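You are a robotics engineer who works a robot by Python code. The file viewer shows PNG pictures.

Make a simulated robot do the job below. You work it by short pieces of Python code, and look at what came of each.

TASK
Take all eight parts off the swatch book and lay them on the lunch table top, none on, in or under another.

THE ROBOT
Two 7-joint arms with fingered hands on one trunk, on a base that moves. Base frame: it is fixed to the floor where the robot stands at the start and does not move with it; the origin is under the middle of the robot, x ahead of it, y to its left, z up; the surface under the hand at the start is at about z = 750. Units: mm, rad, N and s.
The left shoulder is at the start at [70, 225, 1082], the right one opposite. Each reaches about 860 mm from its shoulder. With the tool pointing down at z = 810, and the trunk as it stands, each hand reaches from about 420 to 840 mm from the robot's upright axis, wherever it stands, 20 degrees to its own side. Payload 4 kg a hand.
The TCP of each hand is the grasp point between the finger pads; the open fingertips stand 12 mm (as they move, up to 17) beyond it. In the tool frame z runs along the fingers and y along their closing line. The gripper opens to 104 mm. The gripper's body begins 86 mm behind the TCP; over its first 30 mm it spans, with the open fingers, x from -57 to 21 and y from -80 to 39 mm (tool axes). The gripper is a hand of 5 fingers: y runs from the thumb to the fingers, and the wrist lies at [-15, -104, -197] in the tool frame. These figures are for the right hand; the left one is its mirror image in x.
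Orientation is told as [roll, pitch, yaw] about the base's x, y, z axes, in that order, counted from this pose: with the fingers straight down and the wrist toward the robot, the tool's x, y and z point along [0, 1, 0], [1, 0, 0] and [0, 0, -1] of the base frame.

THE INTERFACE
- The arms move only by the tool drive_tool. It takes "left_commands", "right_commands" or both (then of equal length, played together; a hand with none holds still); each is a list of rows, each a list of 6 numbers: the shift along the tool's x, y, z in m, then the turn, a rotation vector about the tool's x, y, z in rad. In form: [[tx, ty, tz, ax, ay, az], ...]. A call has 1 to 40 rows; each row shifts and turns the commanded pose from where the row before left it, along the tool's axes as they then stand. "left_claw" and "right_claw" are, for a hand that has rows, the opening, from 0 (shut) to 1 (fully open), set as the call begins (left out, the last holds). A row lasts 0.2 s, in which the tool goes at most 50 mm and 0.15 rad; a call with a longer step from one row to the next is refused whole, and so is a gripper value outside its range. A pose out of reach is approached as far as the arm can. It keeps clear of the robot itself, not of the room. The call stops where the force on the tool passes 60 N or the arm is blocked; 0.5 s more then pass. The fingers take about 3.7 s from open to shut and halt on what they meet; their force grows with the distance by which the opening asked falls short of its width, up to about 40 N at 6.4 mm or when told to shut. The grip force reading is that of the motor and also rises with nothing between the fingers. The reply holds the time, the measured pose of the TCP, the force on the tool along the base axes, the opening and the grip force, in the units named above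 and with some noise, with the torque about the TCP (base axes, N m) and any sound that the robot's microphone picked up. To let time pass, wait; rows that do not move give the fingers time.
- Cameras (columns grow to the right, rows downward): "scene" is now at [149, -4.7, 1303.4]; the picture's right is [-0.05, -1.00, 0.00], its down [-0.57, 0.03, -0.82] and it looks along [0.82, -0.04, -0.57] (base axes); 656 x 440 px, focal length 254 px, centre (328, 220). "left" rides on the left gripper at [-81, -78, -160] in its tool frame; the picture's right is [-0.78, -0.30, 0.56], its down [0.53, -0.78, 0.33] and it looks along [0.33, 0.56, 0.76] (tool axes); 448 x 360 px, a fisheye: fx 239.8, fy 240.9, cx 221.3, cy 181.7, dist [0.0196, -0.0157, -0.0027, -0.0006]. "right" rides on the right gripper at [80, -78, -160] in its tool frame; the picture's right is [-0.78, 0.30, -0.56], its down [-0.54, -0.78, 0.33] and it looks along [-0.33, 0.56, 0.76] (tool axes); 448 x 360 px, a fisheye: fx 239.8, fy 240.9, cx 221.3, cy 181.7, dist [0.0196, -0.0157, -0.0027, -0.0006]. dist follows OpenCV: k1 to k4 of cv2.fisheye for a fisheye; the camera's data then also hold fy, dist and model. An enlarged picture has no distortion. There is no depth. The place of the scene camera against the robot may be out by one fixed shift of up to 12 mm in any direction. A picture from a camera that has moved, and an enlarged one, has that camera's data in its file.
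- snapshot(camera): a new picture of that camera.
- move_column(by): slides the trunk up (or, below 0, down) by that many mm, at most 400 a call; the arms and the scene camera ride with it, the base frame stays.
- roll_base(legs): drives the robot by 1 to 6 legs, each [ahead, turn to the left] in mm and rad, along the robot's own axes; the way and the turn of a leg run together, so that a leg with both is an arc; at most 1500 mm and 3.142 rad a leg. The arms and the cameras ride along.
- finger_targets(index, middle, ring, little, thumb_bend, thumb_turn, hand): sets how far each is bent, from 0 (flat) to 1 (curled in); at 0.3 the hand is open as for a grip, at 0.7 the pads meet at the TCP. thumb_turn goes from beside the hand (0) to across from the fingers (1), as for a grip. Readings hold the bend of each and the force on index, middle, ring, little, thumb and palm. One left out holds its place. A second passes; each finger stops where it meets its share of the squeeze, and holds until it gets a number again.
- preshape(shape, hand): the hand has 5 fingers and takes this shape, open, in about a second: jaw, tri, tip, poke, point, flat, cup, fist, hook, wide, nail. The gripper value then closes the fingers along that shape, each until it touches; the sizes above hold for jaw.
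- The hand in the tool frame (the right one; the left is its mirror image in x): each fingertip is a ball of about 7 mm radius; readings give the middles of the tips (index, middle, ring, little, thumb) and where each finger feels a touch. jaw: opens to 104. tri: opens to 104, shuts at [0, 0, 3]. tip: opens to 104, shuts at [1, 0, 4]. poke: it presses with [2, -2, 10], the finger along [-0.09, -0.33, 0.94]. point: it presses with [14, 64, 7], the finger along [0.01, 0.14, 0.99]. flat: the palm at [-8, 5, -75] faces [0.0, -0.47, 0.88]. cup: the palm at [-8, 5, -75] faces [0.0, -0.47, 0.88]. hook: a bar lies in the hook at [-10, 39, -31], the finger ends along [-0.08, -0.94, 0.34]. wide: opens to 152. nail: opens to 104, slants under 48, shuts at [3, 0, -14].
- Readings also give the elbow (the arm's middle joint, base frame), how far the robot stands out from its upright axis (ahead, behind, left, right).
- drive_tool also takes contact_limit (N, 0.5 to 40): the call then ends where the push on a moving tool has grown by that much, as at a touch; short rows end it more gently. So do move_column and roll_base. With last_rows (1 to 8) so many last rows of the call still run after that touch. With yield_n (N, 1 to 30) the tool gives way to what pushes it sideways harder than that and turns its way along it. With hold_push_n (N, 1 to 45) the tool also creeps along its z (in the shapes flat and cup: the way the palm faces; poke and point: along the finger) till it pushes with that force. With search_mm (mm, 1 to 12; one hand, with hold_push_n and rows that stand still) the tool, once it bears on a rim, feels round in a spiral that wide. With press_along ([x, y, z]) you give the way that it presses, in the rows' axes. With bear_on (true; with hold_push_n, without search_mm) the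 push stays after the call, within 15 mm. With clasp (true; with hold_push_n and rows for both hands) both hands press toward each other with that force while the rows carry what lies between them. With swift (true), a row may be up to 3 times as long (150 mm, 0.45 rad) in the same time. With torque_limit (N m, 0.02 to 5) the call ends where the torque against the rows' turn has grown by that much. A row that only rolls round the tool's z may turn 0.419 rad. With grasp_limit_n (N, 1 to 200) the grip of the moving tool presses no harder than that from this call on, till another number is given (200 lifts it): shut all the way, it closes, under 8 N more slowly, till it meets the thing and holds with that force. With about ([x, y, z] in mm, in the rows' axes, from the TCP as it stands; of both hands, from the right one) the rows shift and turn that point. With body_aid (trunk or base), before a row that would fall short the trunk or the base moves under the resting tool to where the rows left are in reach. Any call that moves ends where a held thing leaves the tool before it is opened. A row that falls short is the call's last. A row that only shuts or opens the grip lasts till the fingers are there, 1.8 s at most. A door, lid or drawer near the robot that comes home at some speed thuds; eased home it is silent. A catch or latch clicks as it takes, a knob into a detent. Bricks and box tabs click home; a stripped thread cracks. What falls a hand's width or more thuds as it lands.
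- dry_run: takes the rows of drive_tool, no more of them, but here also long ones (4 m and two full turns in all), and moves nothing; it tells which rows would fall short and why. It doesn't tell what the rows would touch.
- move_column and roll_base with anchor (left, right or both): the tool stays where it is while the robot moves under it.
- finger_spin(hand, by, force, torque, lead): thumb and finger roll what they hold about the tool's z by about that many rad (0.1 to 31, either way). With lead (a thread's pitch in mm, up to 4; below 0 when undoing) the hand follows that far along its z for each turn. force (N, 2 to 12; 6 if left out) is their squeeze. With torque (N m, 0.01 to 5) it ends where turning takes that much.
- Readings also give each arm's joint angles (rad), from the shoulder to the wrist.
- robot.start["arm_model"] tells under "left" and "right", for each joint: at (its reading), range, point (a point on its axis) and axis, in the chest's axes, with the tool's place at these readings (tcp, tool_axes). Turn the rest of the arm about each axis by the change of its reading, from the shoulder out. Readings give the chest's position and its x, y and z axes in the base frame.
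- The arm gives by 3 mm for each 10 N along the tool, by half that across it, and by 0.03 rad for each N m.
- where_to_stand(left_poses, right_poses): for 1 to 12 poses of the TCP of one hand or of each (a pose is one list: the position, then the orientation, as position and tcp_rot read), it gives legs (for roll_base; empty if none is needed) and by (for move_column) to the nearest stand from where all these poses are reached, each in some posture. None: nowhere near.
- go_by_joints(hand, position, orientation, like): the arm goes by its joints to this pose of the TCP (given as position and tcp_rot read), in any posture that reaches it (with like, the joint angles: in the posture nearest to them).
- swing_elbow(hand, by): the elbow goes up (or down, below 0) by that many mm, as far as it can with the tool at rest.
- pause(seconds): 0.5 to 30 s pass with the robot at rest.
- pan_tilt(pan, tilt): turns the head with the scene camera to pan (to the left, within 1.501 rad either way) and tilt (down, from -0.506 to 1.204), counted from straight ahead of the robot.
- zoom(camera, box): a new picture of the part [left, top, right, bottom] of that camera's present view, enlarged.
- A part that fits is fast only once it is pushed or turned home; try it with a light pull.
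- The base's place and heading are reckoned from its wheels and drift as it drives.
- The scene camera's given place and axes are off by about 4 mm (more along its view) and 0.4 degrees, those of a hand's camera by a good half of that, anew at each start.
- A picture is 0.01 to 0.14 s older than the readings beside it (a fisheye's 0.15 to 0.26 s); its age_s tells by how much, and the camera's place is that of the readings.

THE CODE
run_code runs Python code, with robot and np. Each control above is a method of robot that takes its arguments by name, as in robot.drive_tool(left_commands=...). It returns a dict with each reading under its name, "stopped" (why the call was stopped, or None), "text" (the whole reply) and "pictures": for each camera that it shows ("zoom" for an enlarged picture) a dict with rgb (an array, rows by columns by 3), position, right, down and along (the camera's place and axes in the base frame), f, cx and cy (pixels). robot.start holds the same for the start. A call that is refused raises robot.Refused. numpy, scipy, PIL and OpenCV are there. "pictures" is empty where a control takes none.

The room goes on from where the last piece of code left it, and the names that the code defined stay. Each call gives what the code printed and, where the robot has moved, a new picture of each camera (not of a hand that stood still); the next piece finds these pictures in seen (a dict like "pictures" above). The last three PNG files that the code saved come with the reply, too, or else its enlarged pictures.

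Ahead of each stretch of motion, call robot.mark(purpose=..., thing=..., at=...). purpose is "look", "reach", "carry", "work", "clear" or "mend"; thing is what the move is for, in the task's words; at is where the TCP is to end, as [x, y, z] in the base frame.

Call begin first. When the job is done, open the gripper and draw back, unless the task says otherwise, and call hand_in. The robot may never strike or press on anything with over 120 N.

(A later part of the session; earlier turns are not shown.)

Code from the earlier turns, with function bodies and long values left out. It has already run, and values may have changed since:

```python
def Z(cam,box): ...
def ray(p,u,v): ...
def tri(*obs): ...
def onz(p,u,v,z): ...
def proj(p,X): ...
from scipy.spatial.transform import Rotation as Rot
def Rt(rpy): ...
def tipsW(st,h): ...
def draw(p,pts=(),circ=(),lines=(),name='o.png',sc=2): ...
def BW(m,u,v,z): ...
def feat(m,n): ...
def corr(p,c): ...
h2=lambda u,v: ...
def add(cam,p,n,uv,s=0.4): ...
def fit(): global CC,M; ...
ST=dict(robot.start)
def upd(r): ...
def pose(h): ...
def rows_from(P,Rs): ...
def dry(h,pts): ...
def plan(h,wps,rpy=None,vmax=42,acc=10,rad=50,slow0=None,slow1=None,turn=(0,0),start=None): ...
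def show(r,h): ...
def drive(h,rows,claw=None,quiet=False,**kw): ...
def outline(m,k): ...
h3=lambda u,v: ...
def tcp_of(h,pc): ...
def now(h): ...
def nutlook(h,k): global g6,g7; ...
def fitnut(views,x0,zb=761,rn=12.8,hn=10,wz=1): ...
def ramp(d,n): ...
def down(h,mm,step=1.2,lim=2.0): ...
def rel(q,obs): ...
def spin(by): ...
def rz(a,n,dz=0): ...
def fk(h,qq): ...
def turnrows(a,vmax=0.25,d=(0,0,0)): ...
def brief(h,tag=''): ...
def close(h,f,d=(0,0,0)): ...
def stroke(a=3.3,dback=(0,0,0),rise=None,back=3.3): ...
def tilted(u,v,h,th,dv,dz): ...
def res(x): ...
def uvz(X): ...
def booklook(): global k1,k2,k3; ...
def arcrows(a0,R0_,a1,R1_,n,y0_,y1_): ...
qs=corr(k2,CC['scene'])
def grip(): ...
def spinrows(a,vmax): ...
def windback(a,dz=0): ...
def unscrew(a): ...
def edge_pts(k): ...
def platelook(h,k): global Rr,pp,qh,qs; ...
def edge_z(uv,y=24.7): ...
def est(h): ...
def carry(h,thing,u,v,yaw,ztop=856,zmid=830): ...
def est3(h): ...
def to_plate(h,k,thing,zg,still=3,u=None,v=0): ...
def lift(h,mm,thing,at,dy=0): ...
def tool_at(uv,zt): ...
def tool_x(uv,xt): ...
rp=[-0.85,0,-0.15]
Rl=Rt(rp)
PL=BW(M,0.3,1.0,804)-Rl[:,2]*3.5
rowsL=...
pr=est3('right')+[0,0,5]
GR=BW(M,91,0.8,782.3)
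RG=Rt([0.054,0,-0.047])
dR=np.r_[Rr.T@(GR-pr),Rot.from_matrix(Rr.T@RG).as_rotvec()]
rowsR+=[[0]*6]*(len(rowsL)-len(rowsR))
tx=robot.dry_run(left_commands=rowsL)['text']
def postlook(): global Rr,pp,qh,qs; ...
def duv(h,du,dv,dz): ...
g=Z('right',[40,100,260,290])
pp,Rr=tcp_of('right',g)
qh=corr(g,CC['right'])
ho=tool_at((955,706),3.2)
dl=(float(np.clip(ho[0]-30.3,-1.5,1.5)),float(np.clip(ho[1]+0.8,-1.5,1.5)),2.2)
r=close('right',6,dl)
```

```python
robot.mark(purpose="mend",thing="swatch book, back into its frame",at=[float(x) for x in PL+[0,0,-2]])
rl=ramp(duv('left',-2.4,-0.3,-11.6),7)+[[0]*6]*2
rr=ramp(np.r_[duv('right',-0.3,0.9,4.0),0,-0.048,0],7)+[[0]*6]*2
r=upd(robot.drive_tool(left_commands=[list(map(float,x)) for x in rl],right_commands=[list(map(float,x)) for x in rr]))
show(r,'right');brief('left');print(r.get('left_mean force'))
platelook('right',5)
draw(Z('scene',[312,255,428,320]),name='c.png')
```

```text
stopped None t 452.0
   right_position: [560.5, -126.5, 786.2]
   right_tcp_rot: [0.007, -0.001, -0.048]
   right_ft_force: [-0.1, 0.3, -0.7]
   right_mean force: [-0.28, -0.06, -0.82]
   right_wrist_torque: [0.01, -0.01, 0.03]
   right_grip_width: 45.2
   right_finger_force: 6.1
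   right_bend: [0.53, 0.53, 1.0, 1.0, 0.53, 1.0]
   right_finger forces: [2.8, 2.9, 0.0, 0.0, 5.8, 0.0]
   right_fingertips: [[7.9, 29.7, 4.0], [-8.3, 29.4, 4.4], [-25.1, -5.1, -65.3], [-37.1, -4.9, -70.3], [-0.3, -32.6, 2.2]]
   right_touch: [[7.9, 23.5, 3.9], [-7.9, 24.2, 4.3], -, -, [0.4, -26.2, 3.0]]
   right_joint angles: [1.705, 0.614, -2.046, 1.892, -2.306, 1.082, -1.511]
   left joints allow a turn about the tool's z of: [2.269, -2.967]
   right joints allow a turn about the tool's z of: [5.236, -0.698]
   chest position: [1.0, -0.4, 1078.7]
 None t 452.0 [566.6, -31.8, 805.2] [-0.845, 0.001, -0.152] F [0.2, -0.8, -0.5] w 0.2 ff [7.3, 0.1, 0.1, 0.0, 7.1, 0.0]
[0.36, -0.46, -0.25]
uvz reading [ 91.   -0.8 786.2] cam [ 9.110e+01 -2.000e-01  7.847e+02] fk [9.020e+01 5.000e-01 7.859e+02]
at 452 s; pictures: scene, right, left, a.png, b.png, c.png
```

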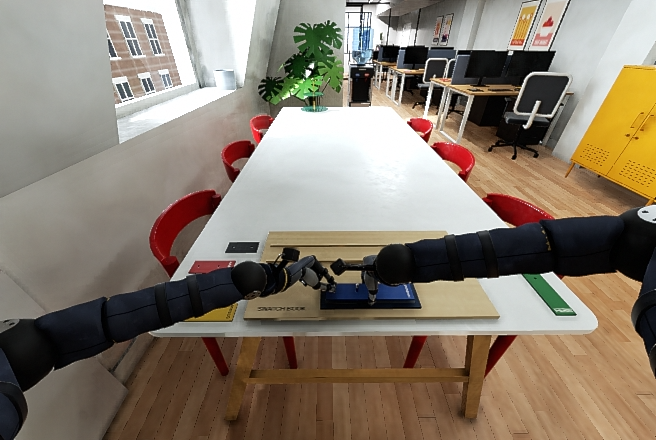

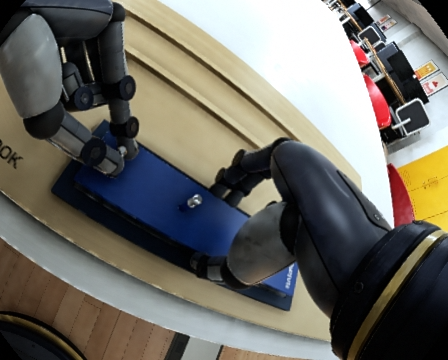

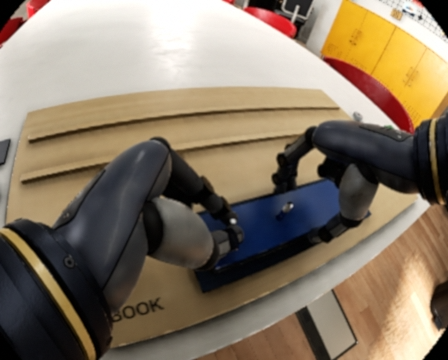

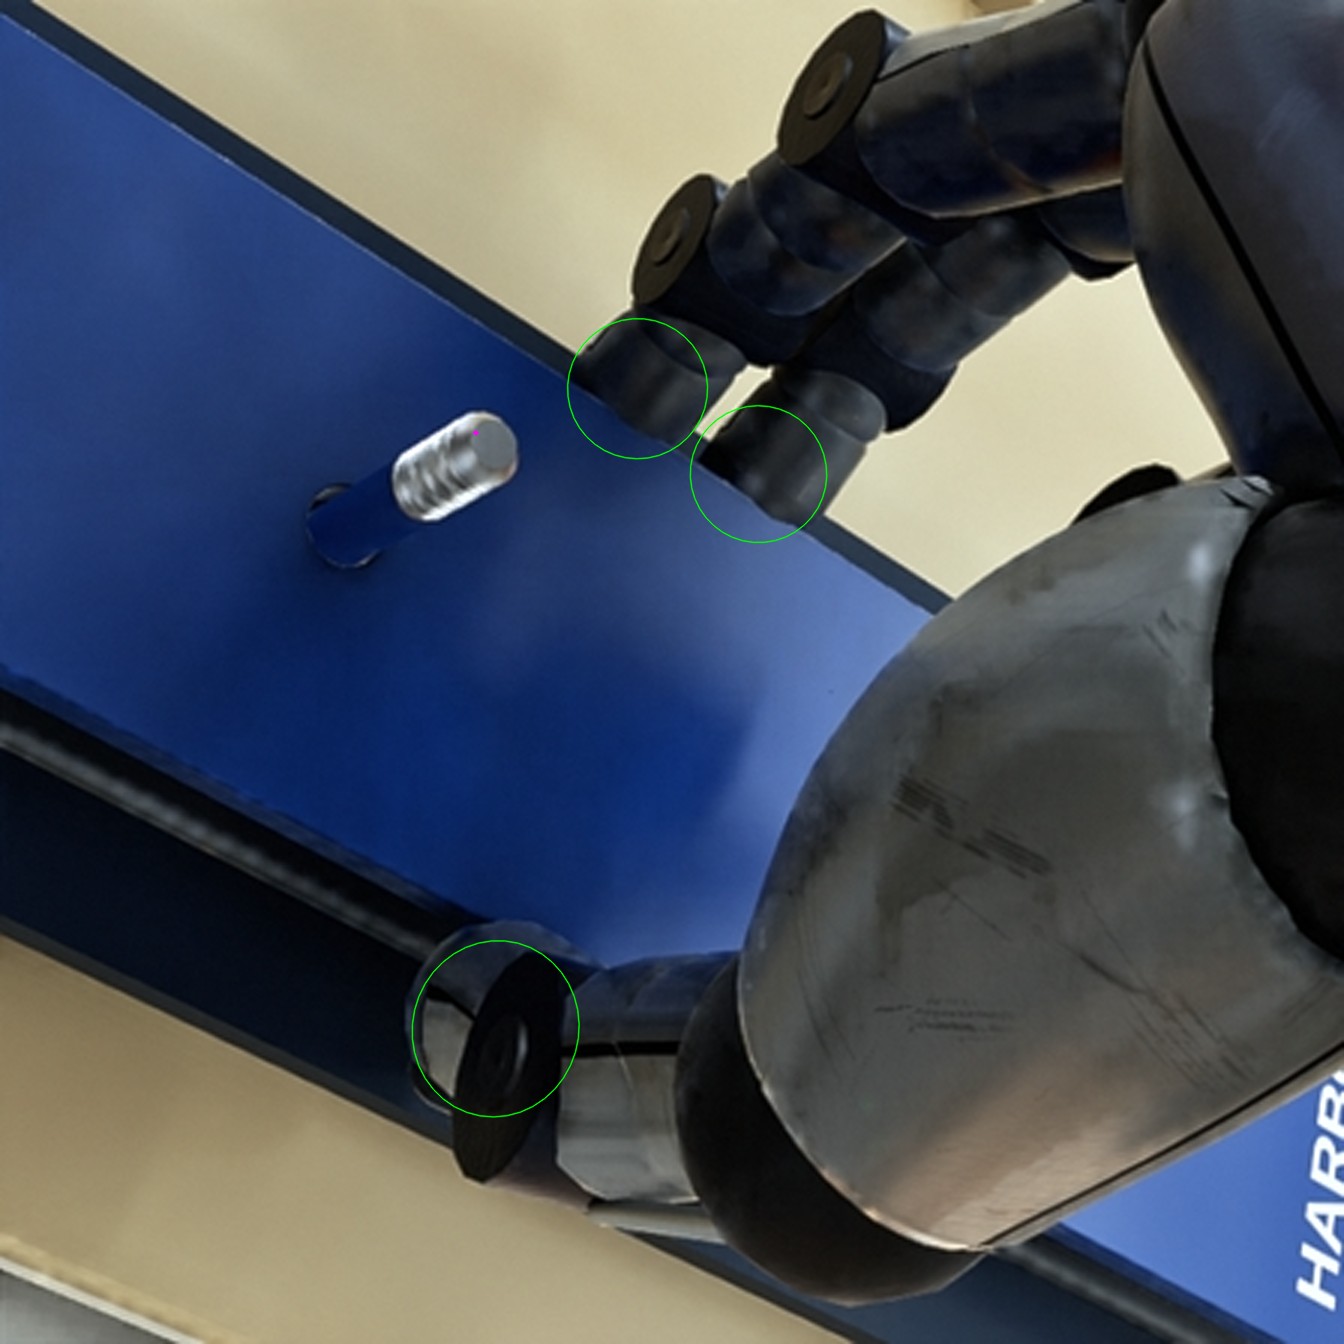

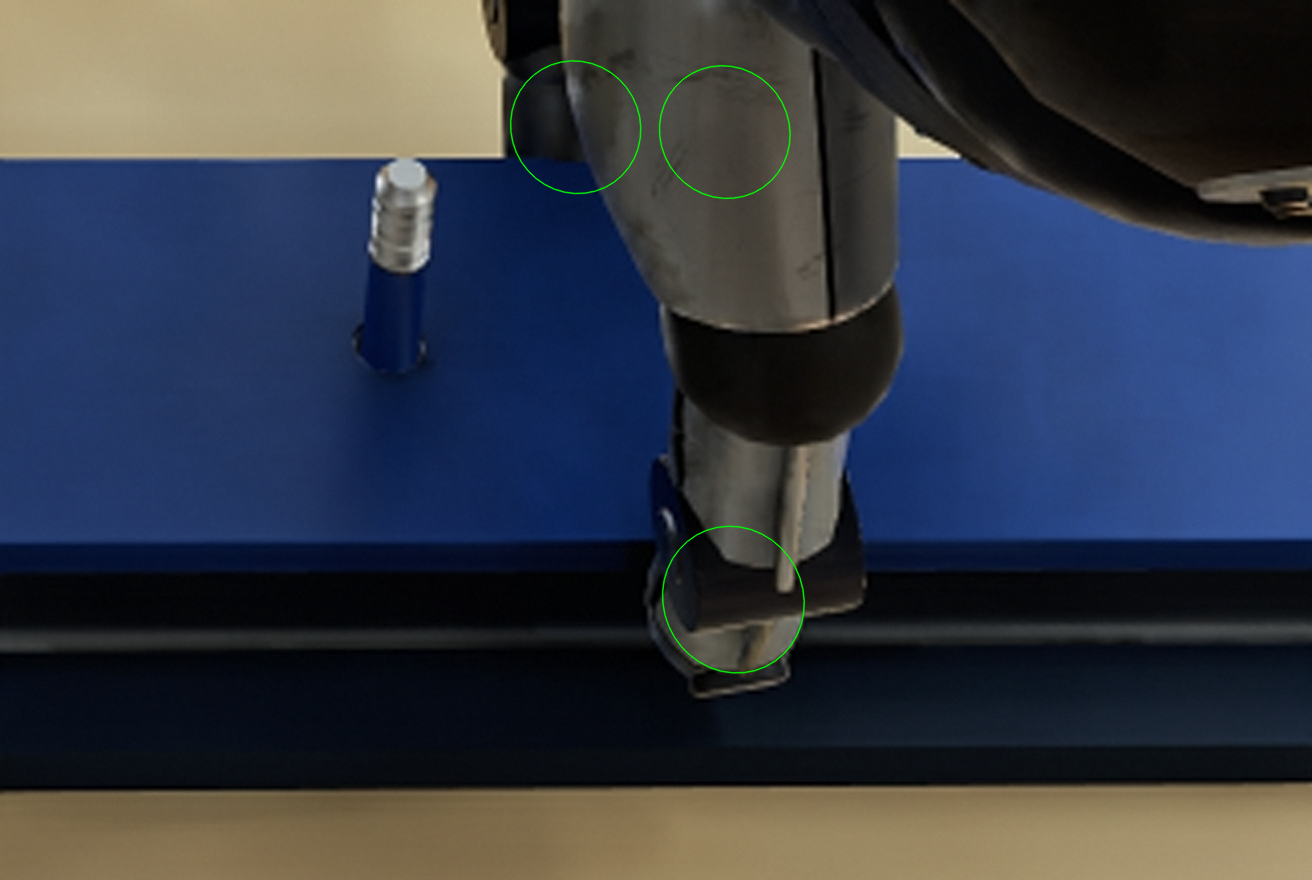

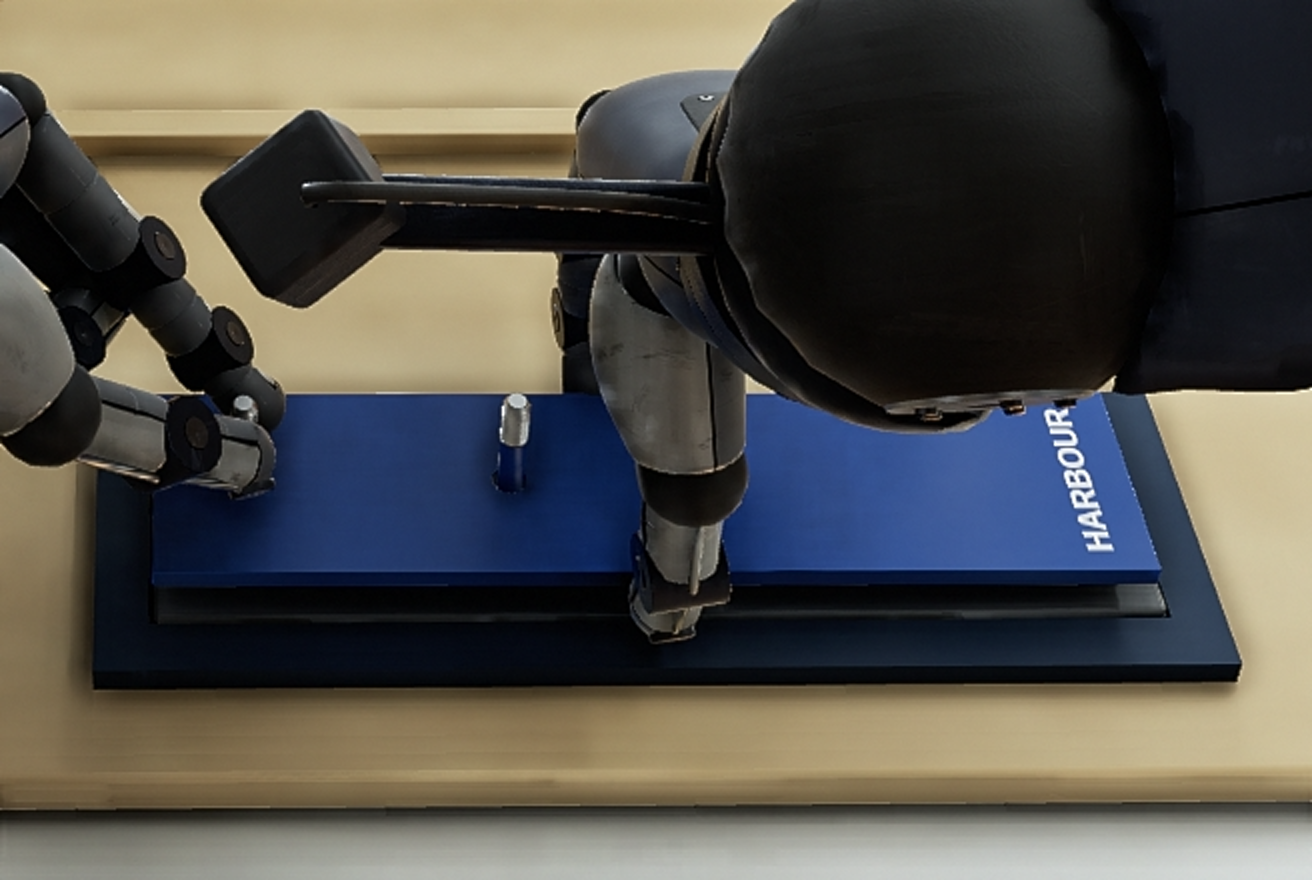

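```python
p0=est('left');Rl=pose('left')[1];E=p0-Rl[:,2]*190
rows=[[0]*6]*3+plan('left',[E],None,vmax=38,acc=9,slow0=(5,6),start=(p0,Rl))
tx=robot.dry_run(left_commands=rows)['text'];print(E,tx.split('\n')[0]);assert 'every row' in tx
robot.mark(purpose="clear",thing="post of the swatch book",at=[float(x) for x in E])
r=drive('left',rows,claw=1.0,quiet=True);brief('left');brief('right')
assert not r['stopped'] and ST['right_finger forces'][4]>3 and ST['right_grip_width']>43
lift('right',42,'blue HARBOUR swatch',BW(M,490,45,762),-0.2)
```

```text
[588.62688214 108.22789168 931.08016934] every row is in reach
 None t 456.9 [588.1, 109.0, 930.4] [-0.846, 0.0, -0.15] F [0.4, 0.2, 0.1] w 91.7 ff [0.0, 0.0, 0.1, 0.1, 0.1, 0.0]
 None t 456.9 [560.4, -126.4, 786.3] [0.007, -0.001, -0.048] F [-1.2, 0.6, -0.4] w 44.7 ff [2.5, 2.9, 0.1, 0.0, 5.7, 0.1]
lift None t 460.4 [561.6, -126.1, 824.7] [0.007, 0.001, -0.05] F [0.1, 0.3, -0.1] w 44.7 ff [2.6, 3.1, 0.1, 0.0, 5.6, 0.0]
at 462 s; pictures: scene, right, left, b.png, a.png
```

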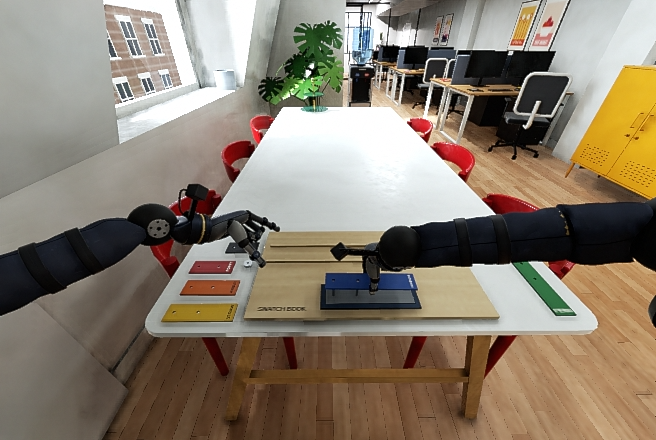

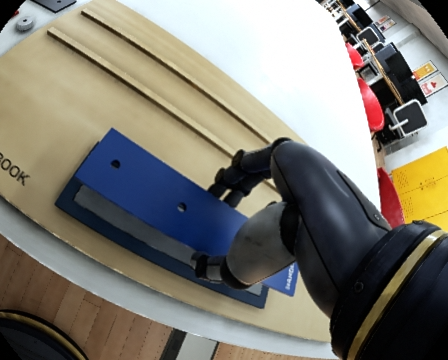

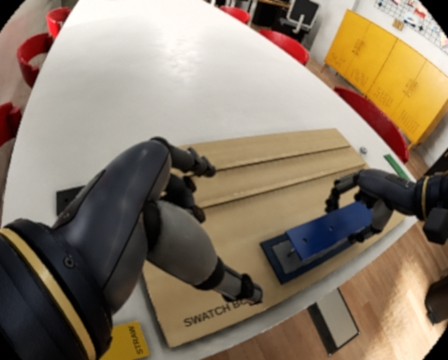

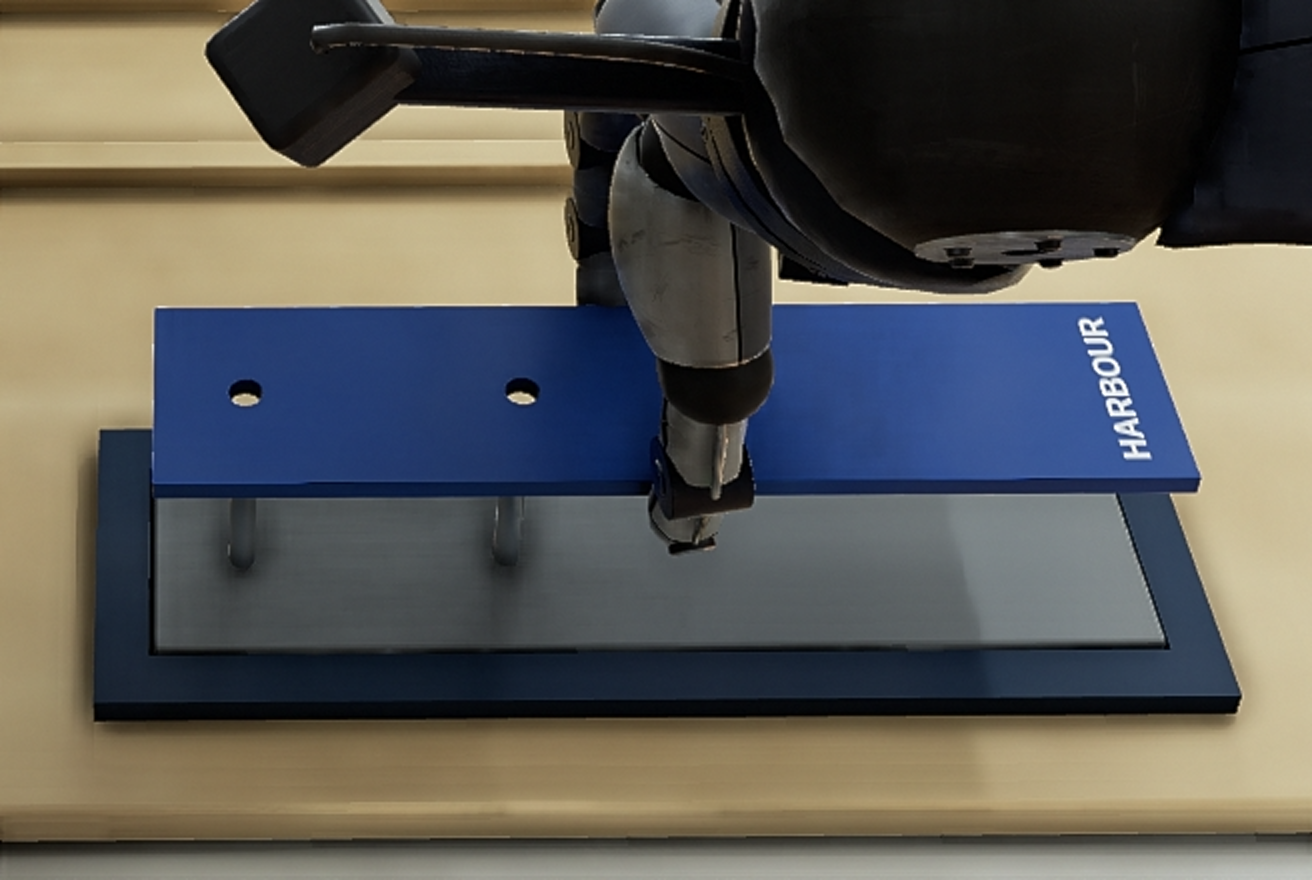

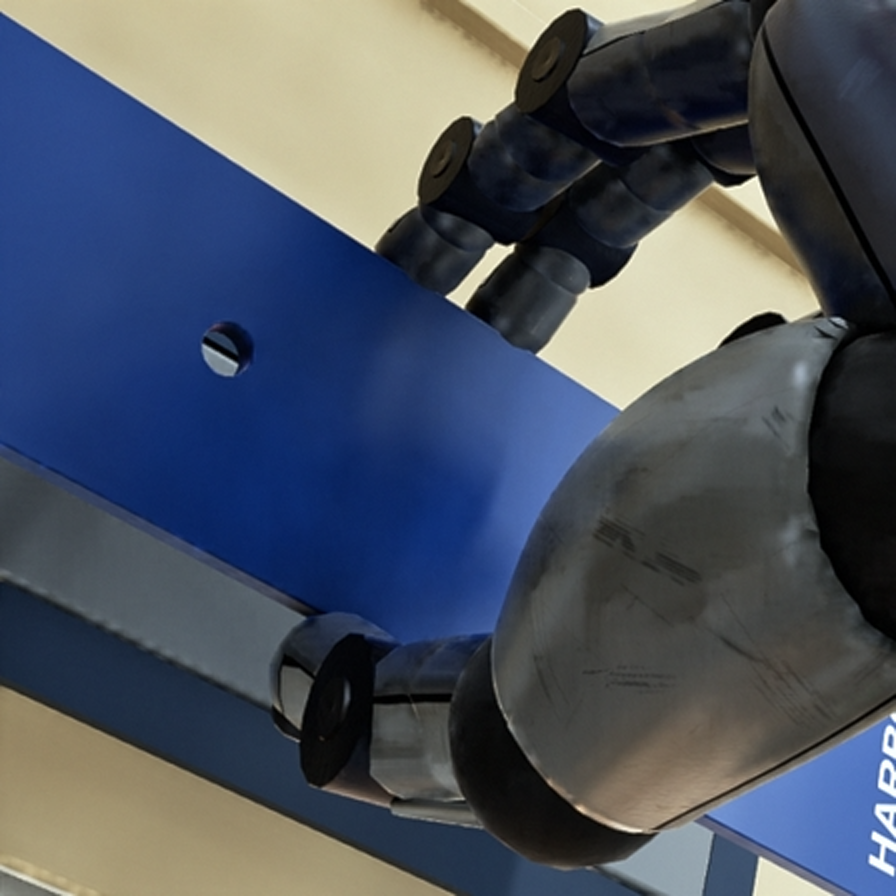

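```python
ok=carry('right','blue HARBOUR swatch',488,41,-1.615)
draw(Z('scene',[430,215,620,345]),name='c.png',sc=1)
assert ok and ST['stopped'] and 'force on the tool changed' in ST['stopped'] and ST['right_position'][2]<766
p0=est('right');E=(p0[0]-20,p0[1]+10,950)
rows=[[0]*6]*3+plan('right',[(p0[0],p0[1],830),E],[0,0,-0.9],vmax=36,acc=9,slow0=(6,6),turn=(35,0),start=(p0,pose('right')[1]))
tx=robot.dry_run(right_commands=rows)['text'];print(tx.split('\n')[0]);assert 'every row' in tx
robot.mark(purpose="clear",thing="blue HARBOUR swatch",at=[float(x) for x in E])
r=drive('right',rows,claw=68/104,quiet=True);brief('right')
draw(Z('scene',[430,215,620,345]),name='c.png',sc=2)
draw(Z('scene',[140,215,290,345]),name='a.png',sc=2)
draw(Z('scene',[312,255,428,320]),name='b.png',sc=1)
```

```text
[ 584. -525.  767.] 21 every row is in reach
carry None t 469.2 [584.8, -524.7, 768.8] [-0.001, -0.001, -1.609] F [-0.3, -0.1, 0.9] w 44.6 ff [2.6, 3.2, 0.0, 0.0, 5.7, 0.1]
down stopped in row 9 (right hand): the force on the tool changed by as much as was asked; the commanded pose now lies on the row's line, as far along as the tool got t 471.8 [584.3, -524.2, 762.2] [-0.001, -0.003, -1.609] F [0.3, -0.1, 0.4] w 44.6 ff [3.2, 4.0, 0.1, 0.1, 5.7, 0.1]
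every row is in reach
 None t 477.3 [565.1, -514.6, 950.7] [0.004, -0.001, -0.902] F [-0.4, -0.6, -0.7] w 68.7 ff [0.0, 0.1, 0.0, 0.0, 0.0, 0.0]
at 480 s; pictures: scene, right, c.png, a.png, b.png
```

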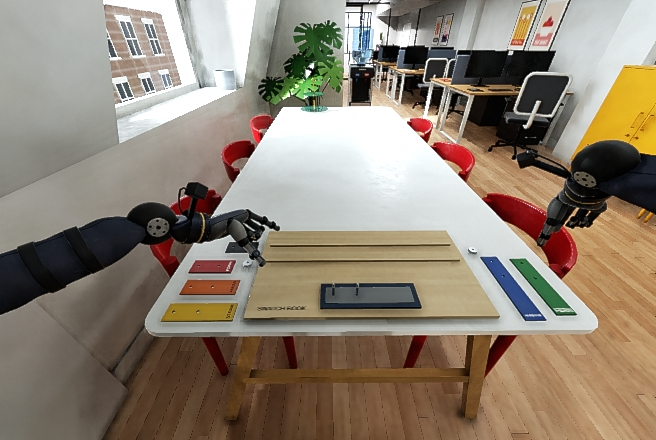

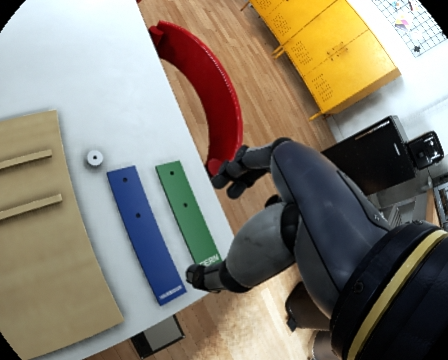

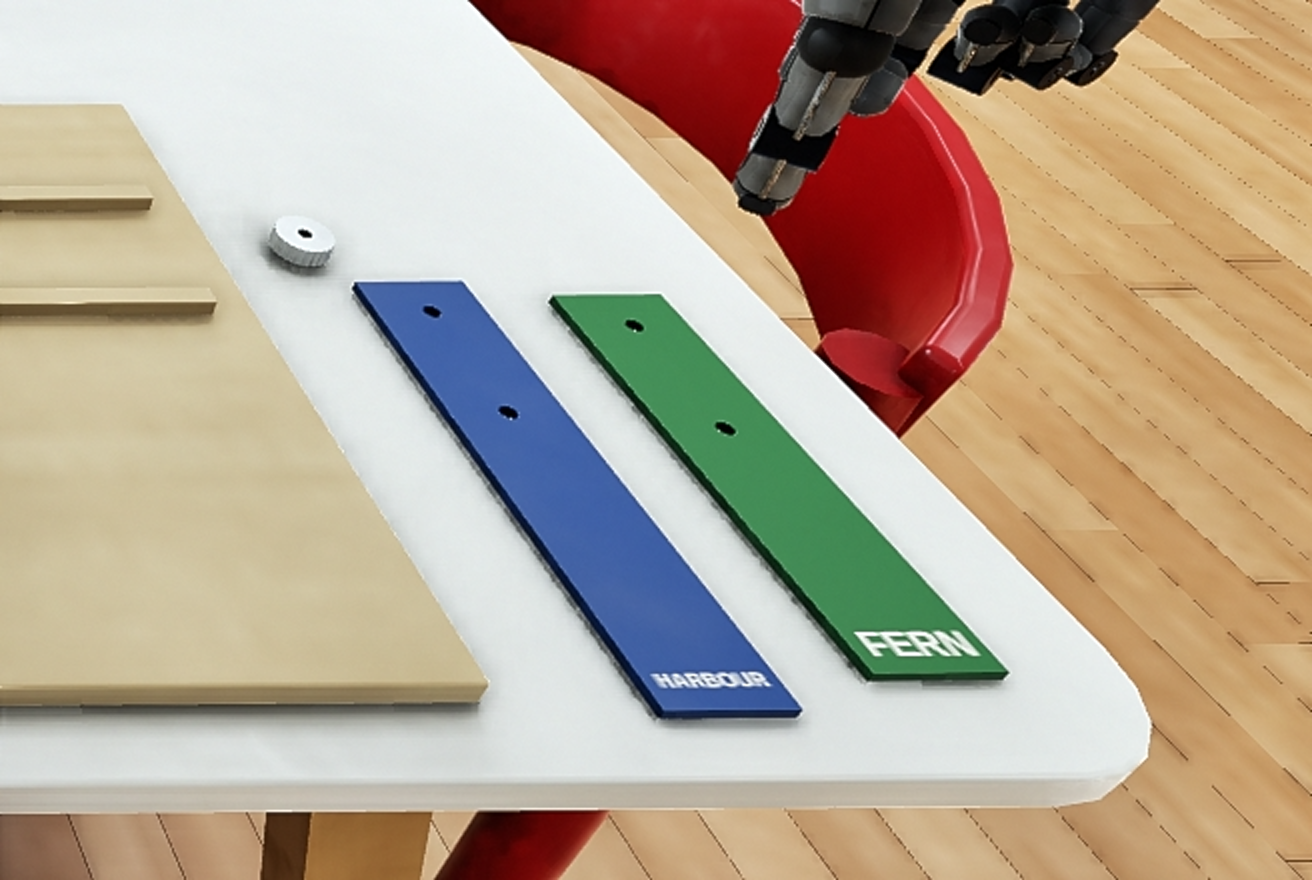

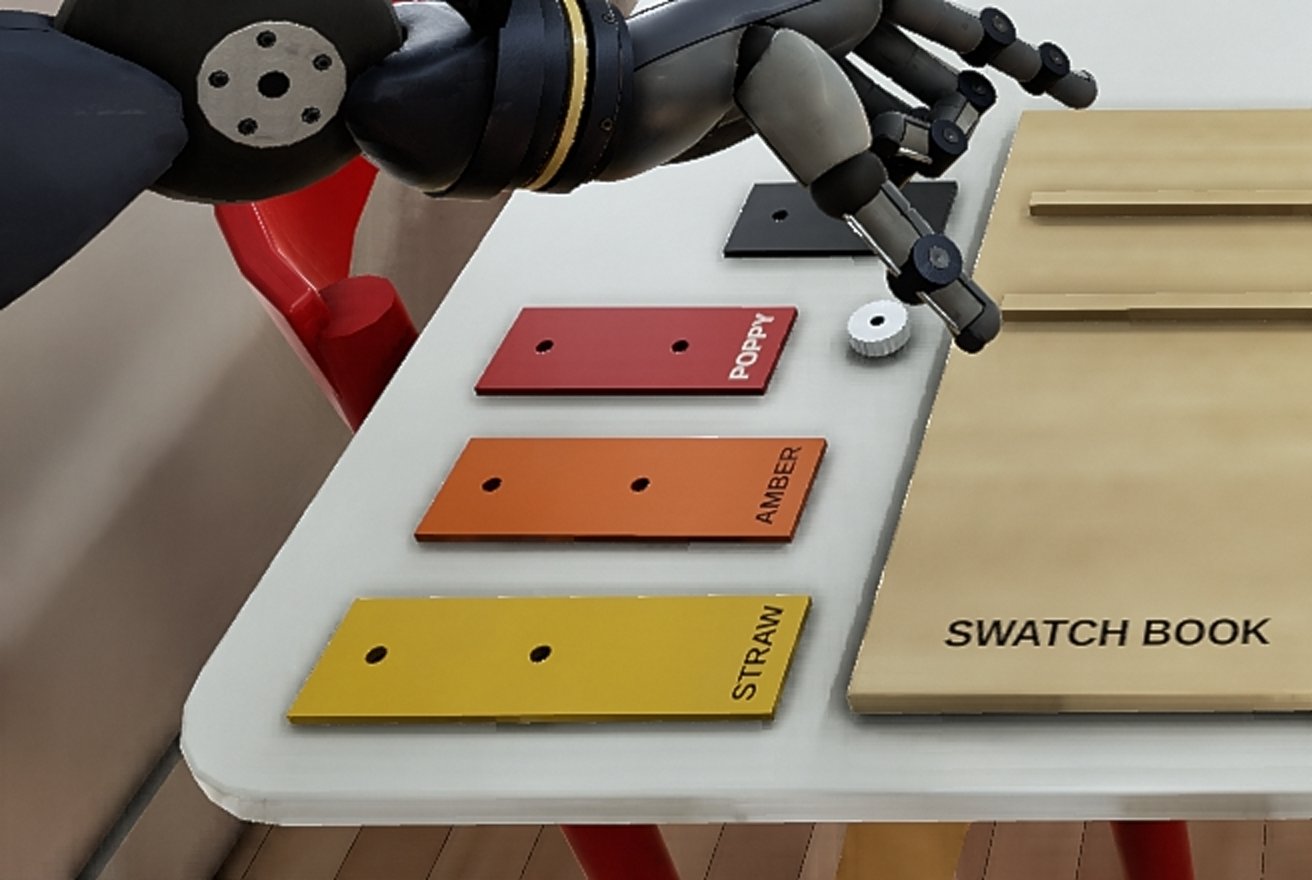

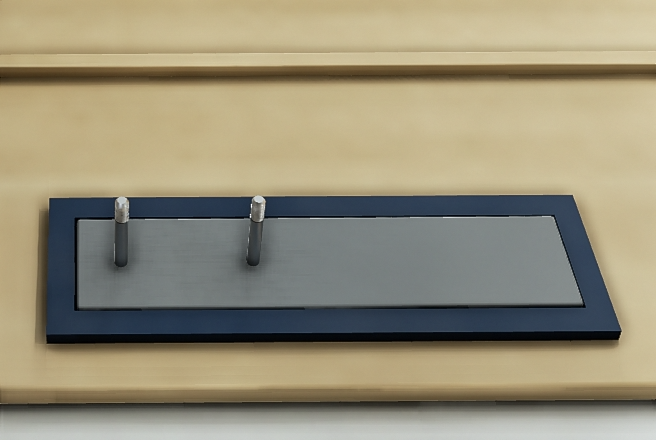

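Request:
hand_in()

```text
Handed in.
```

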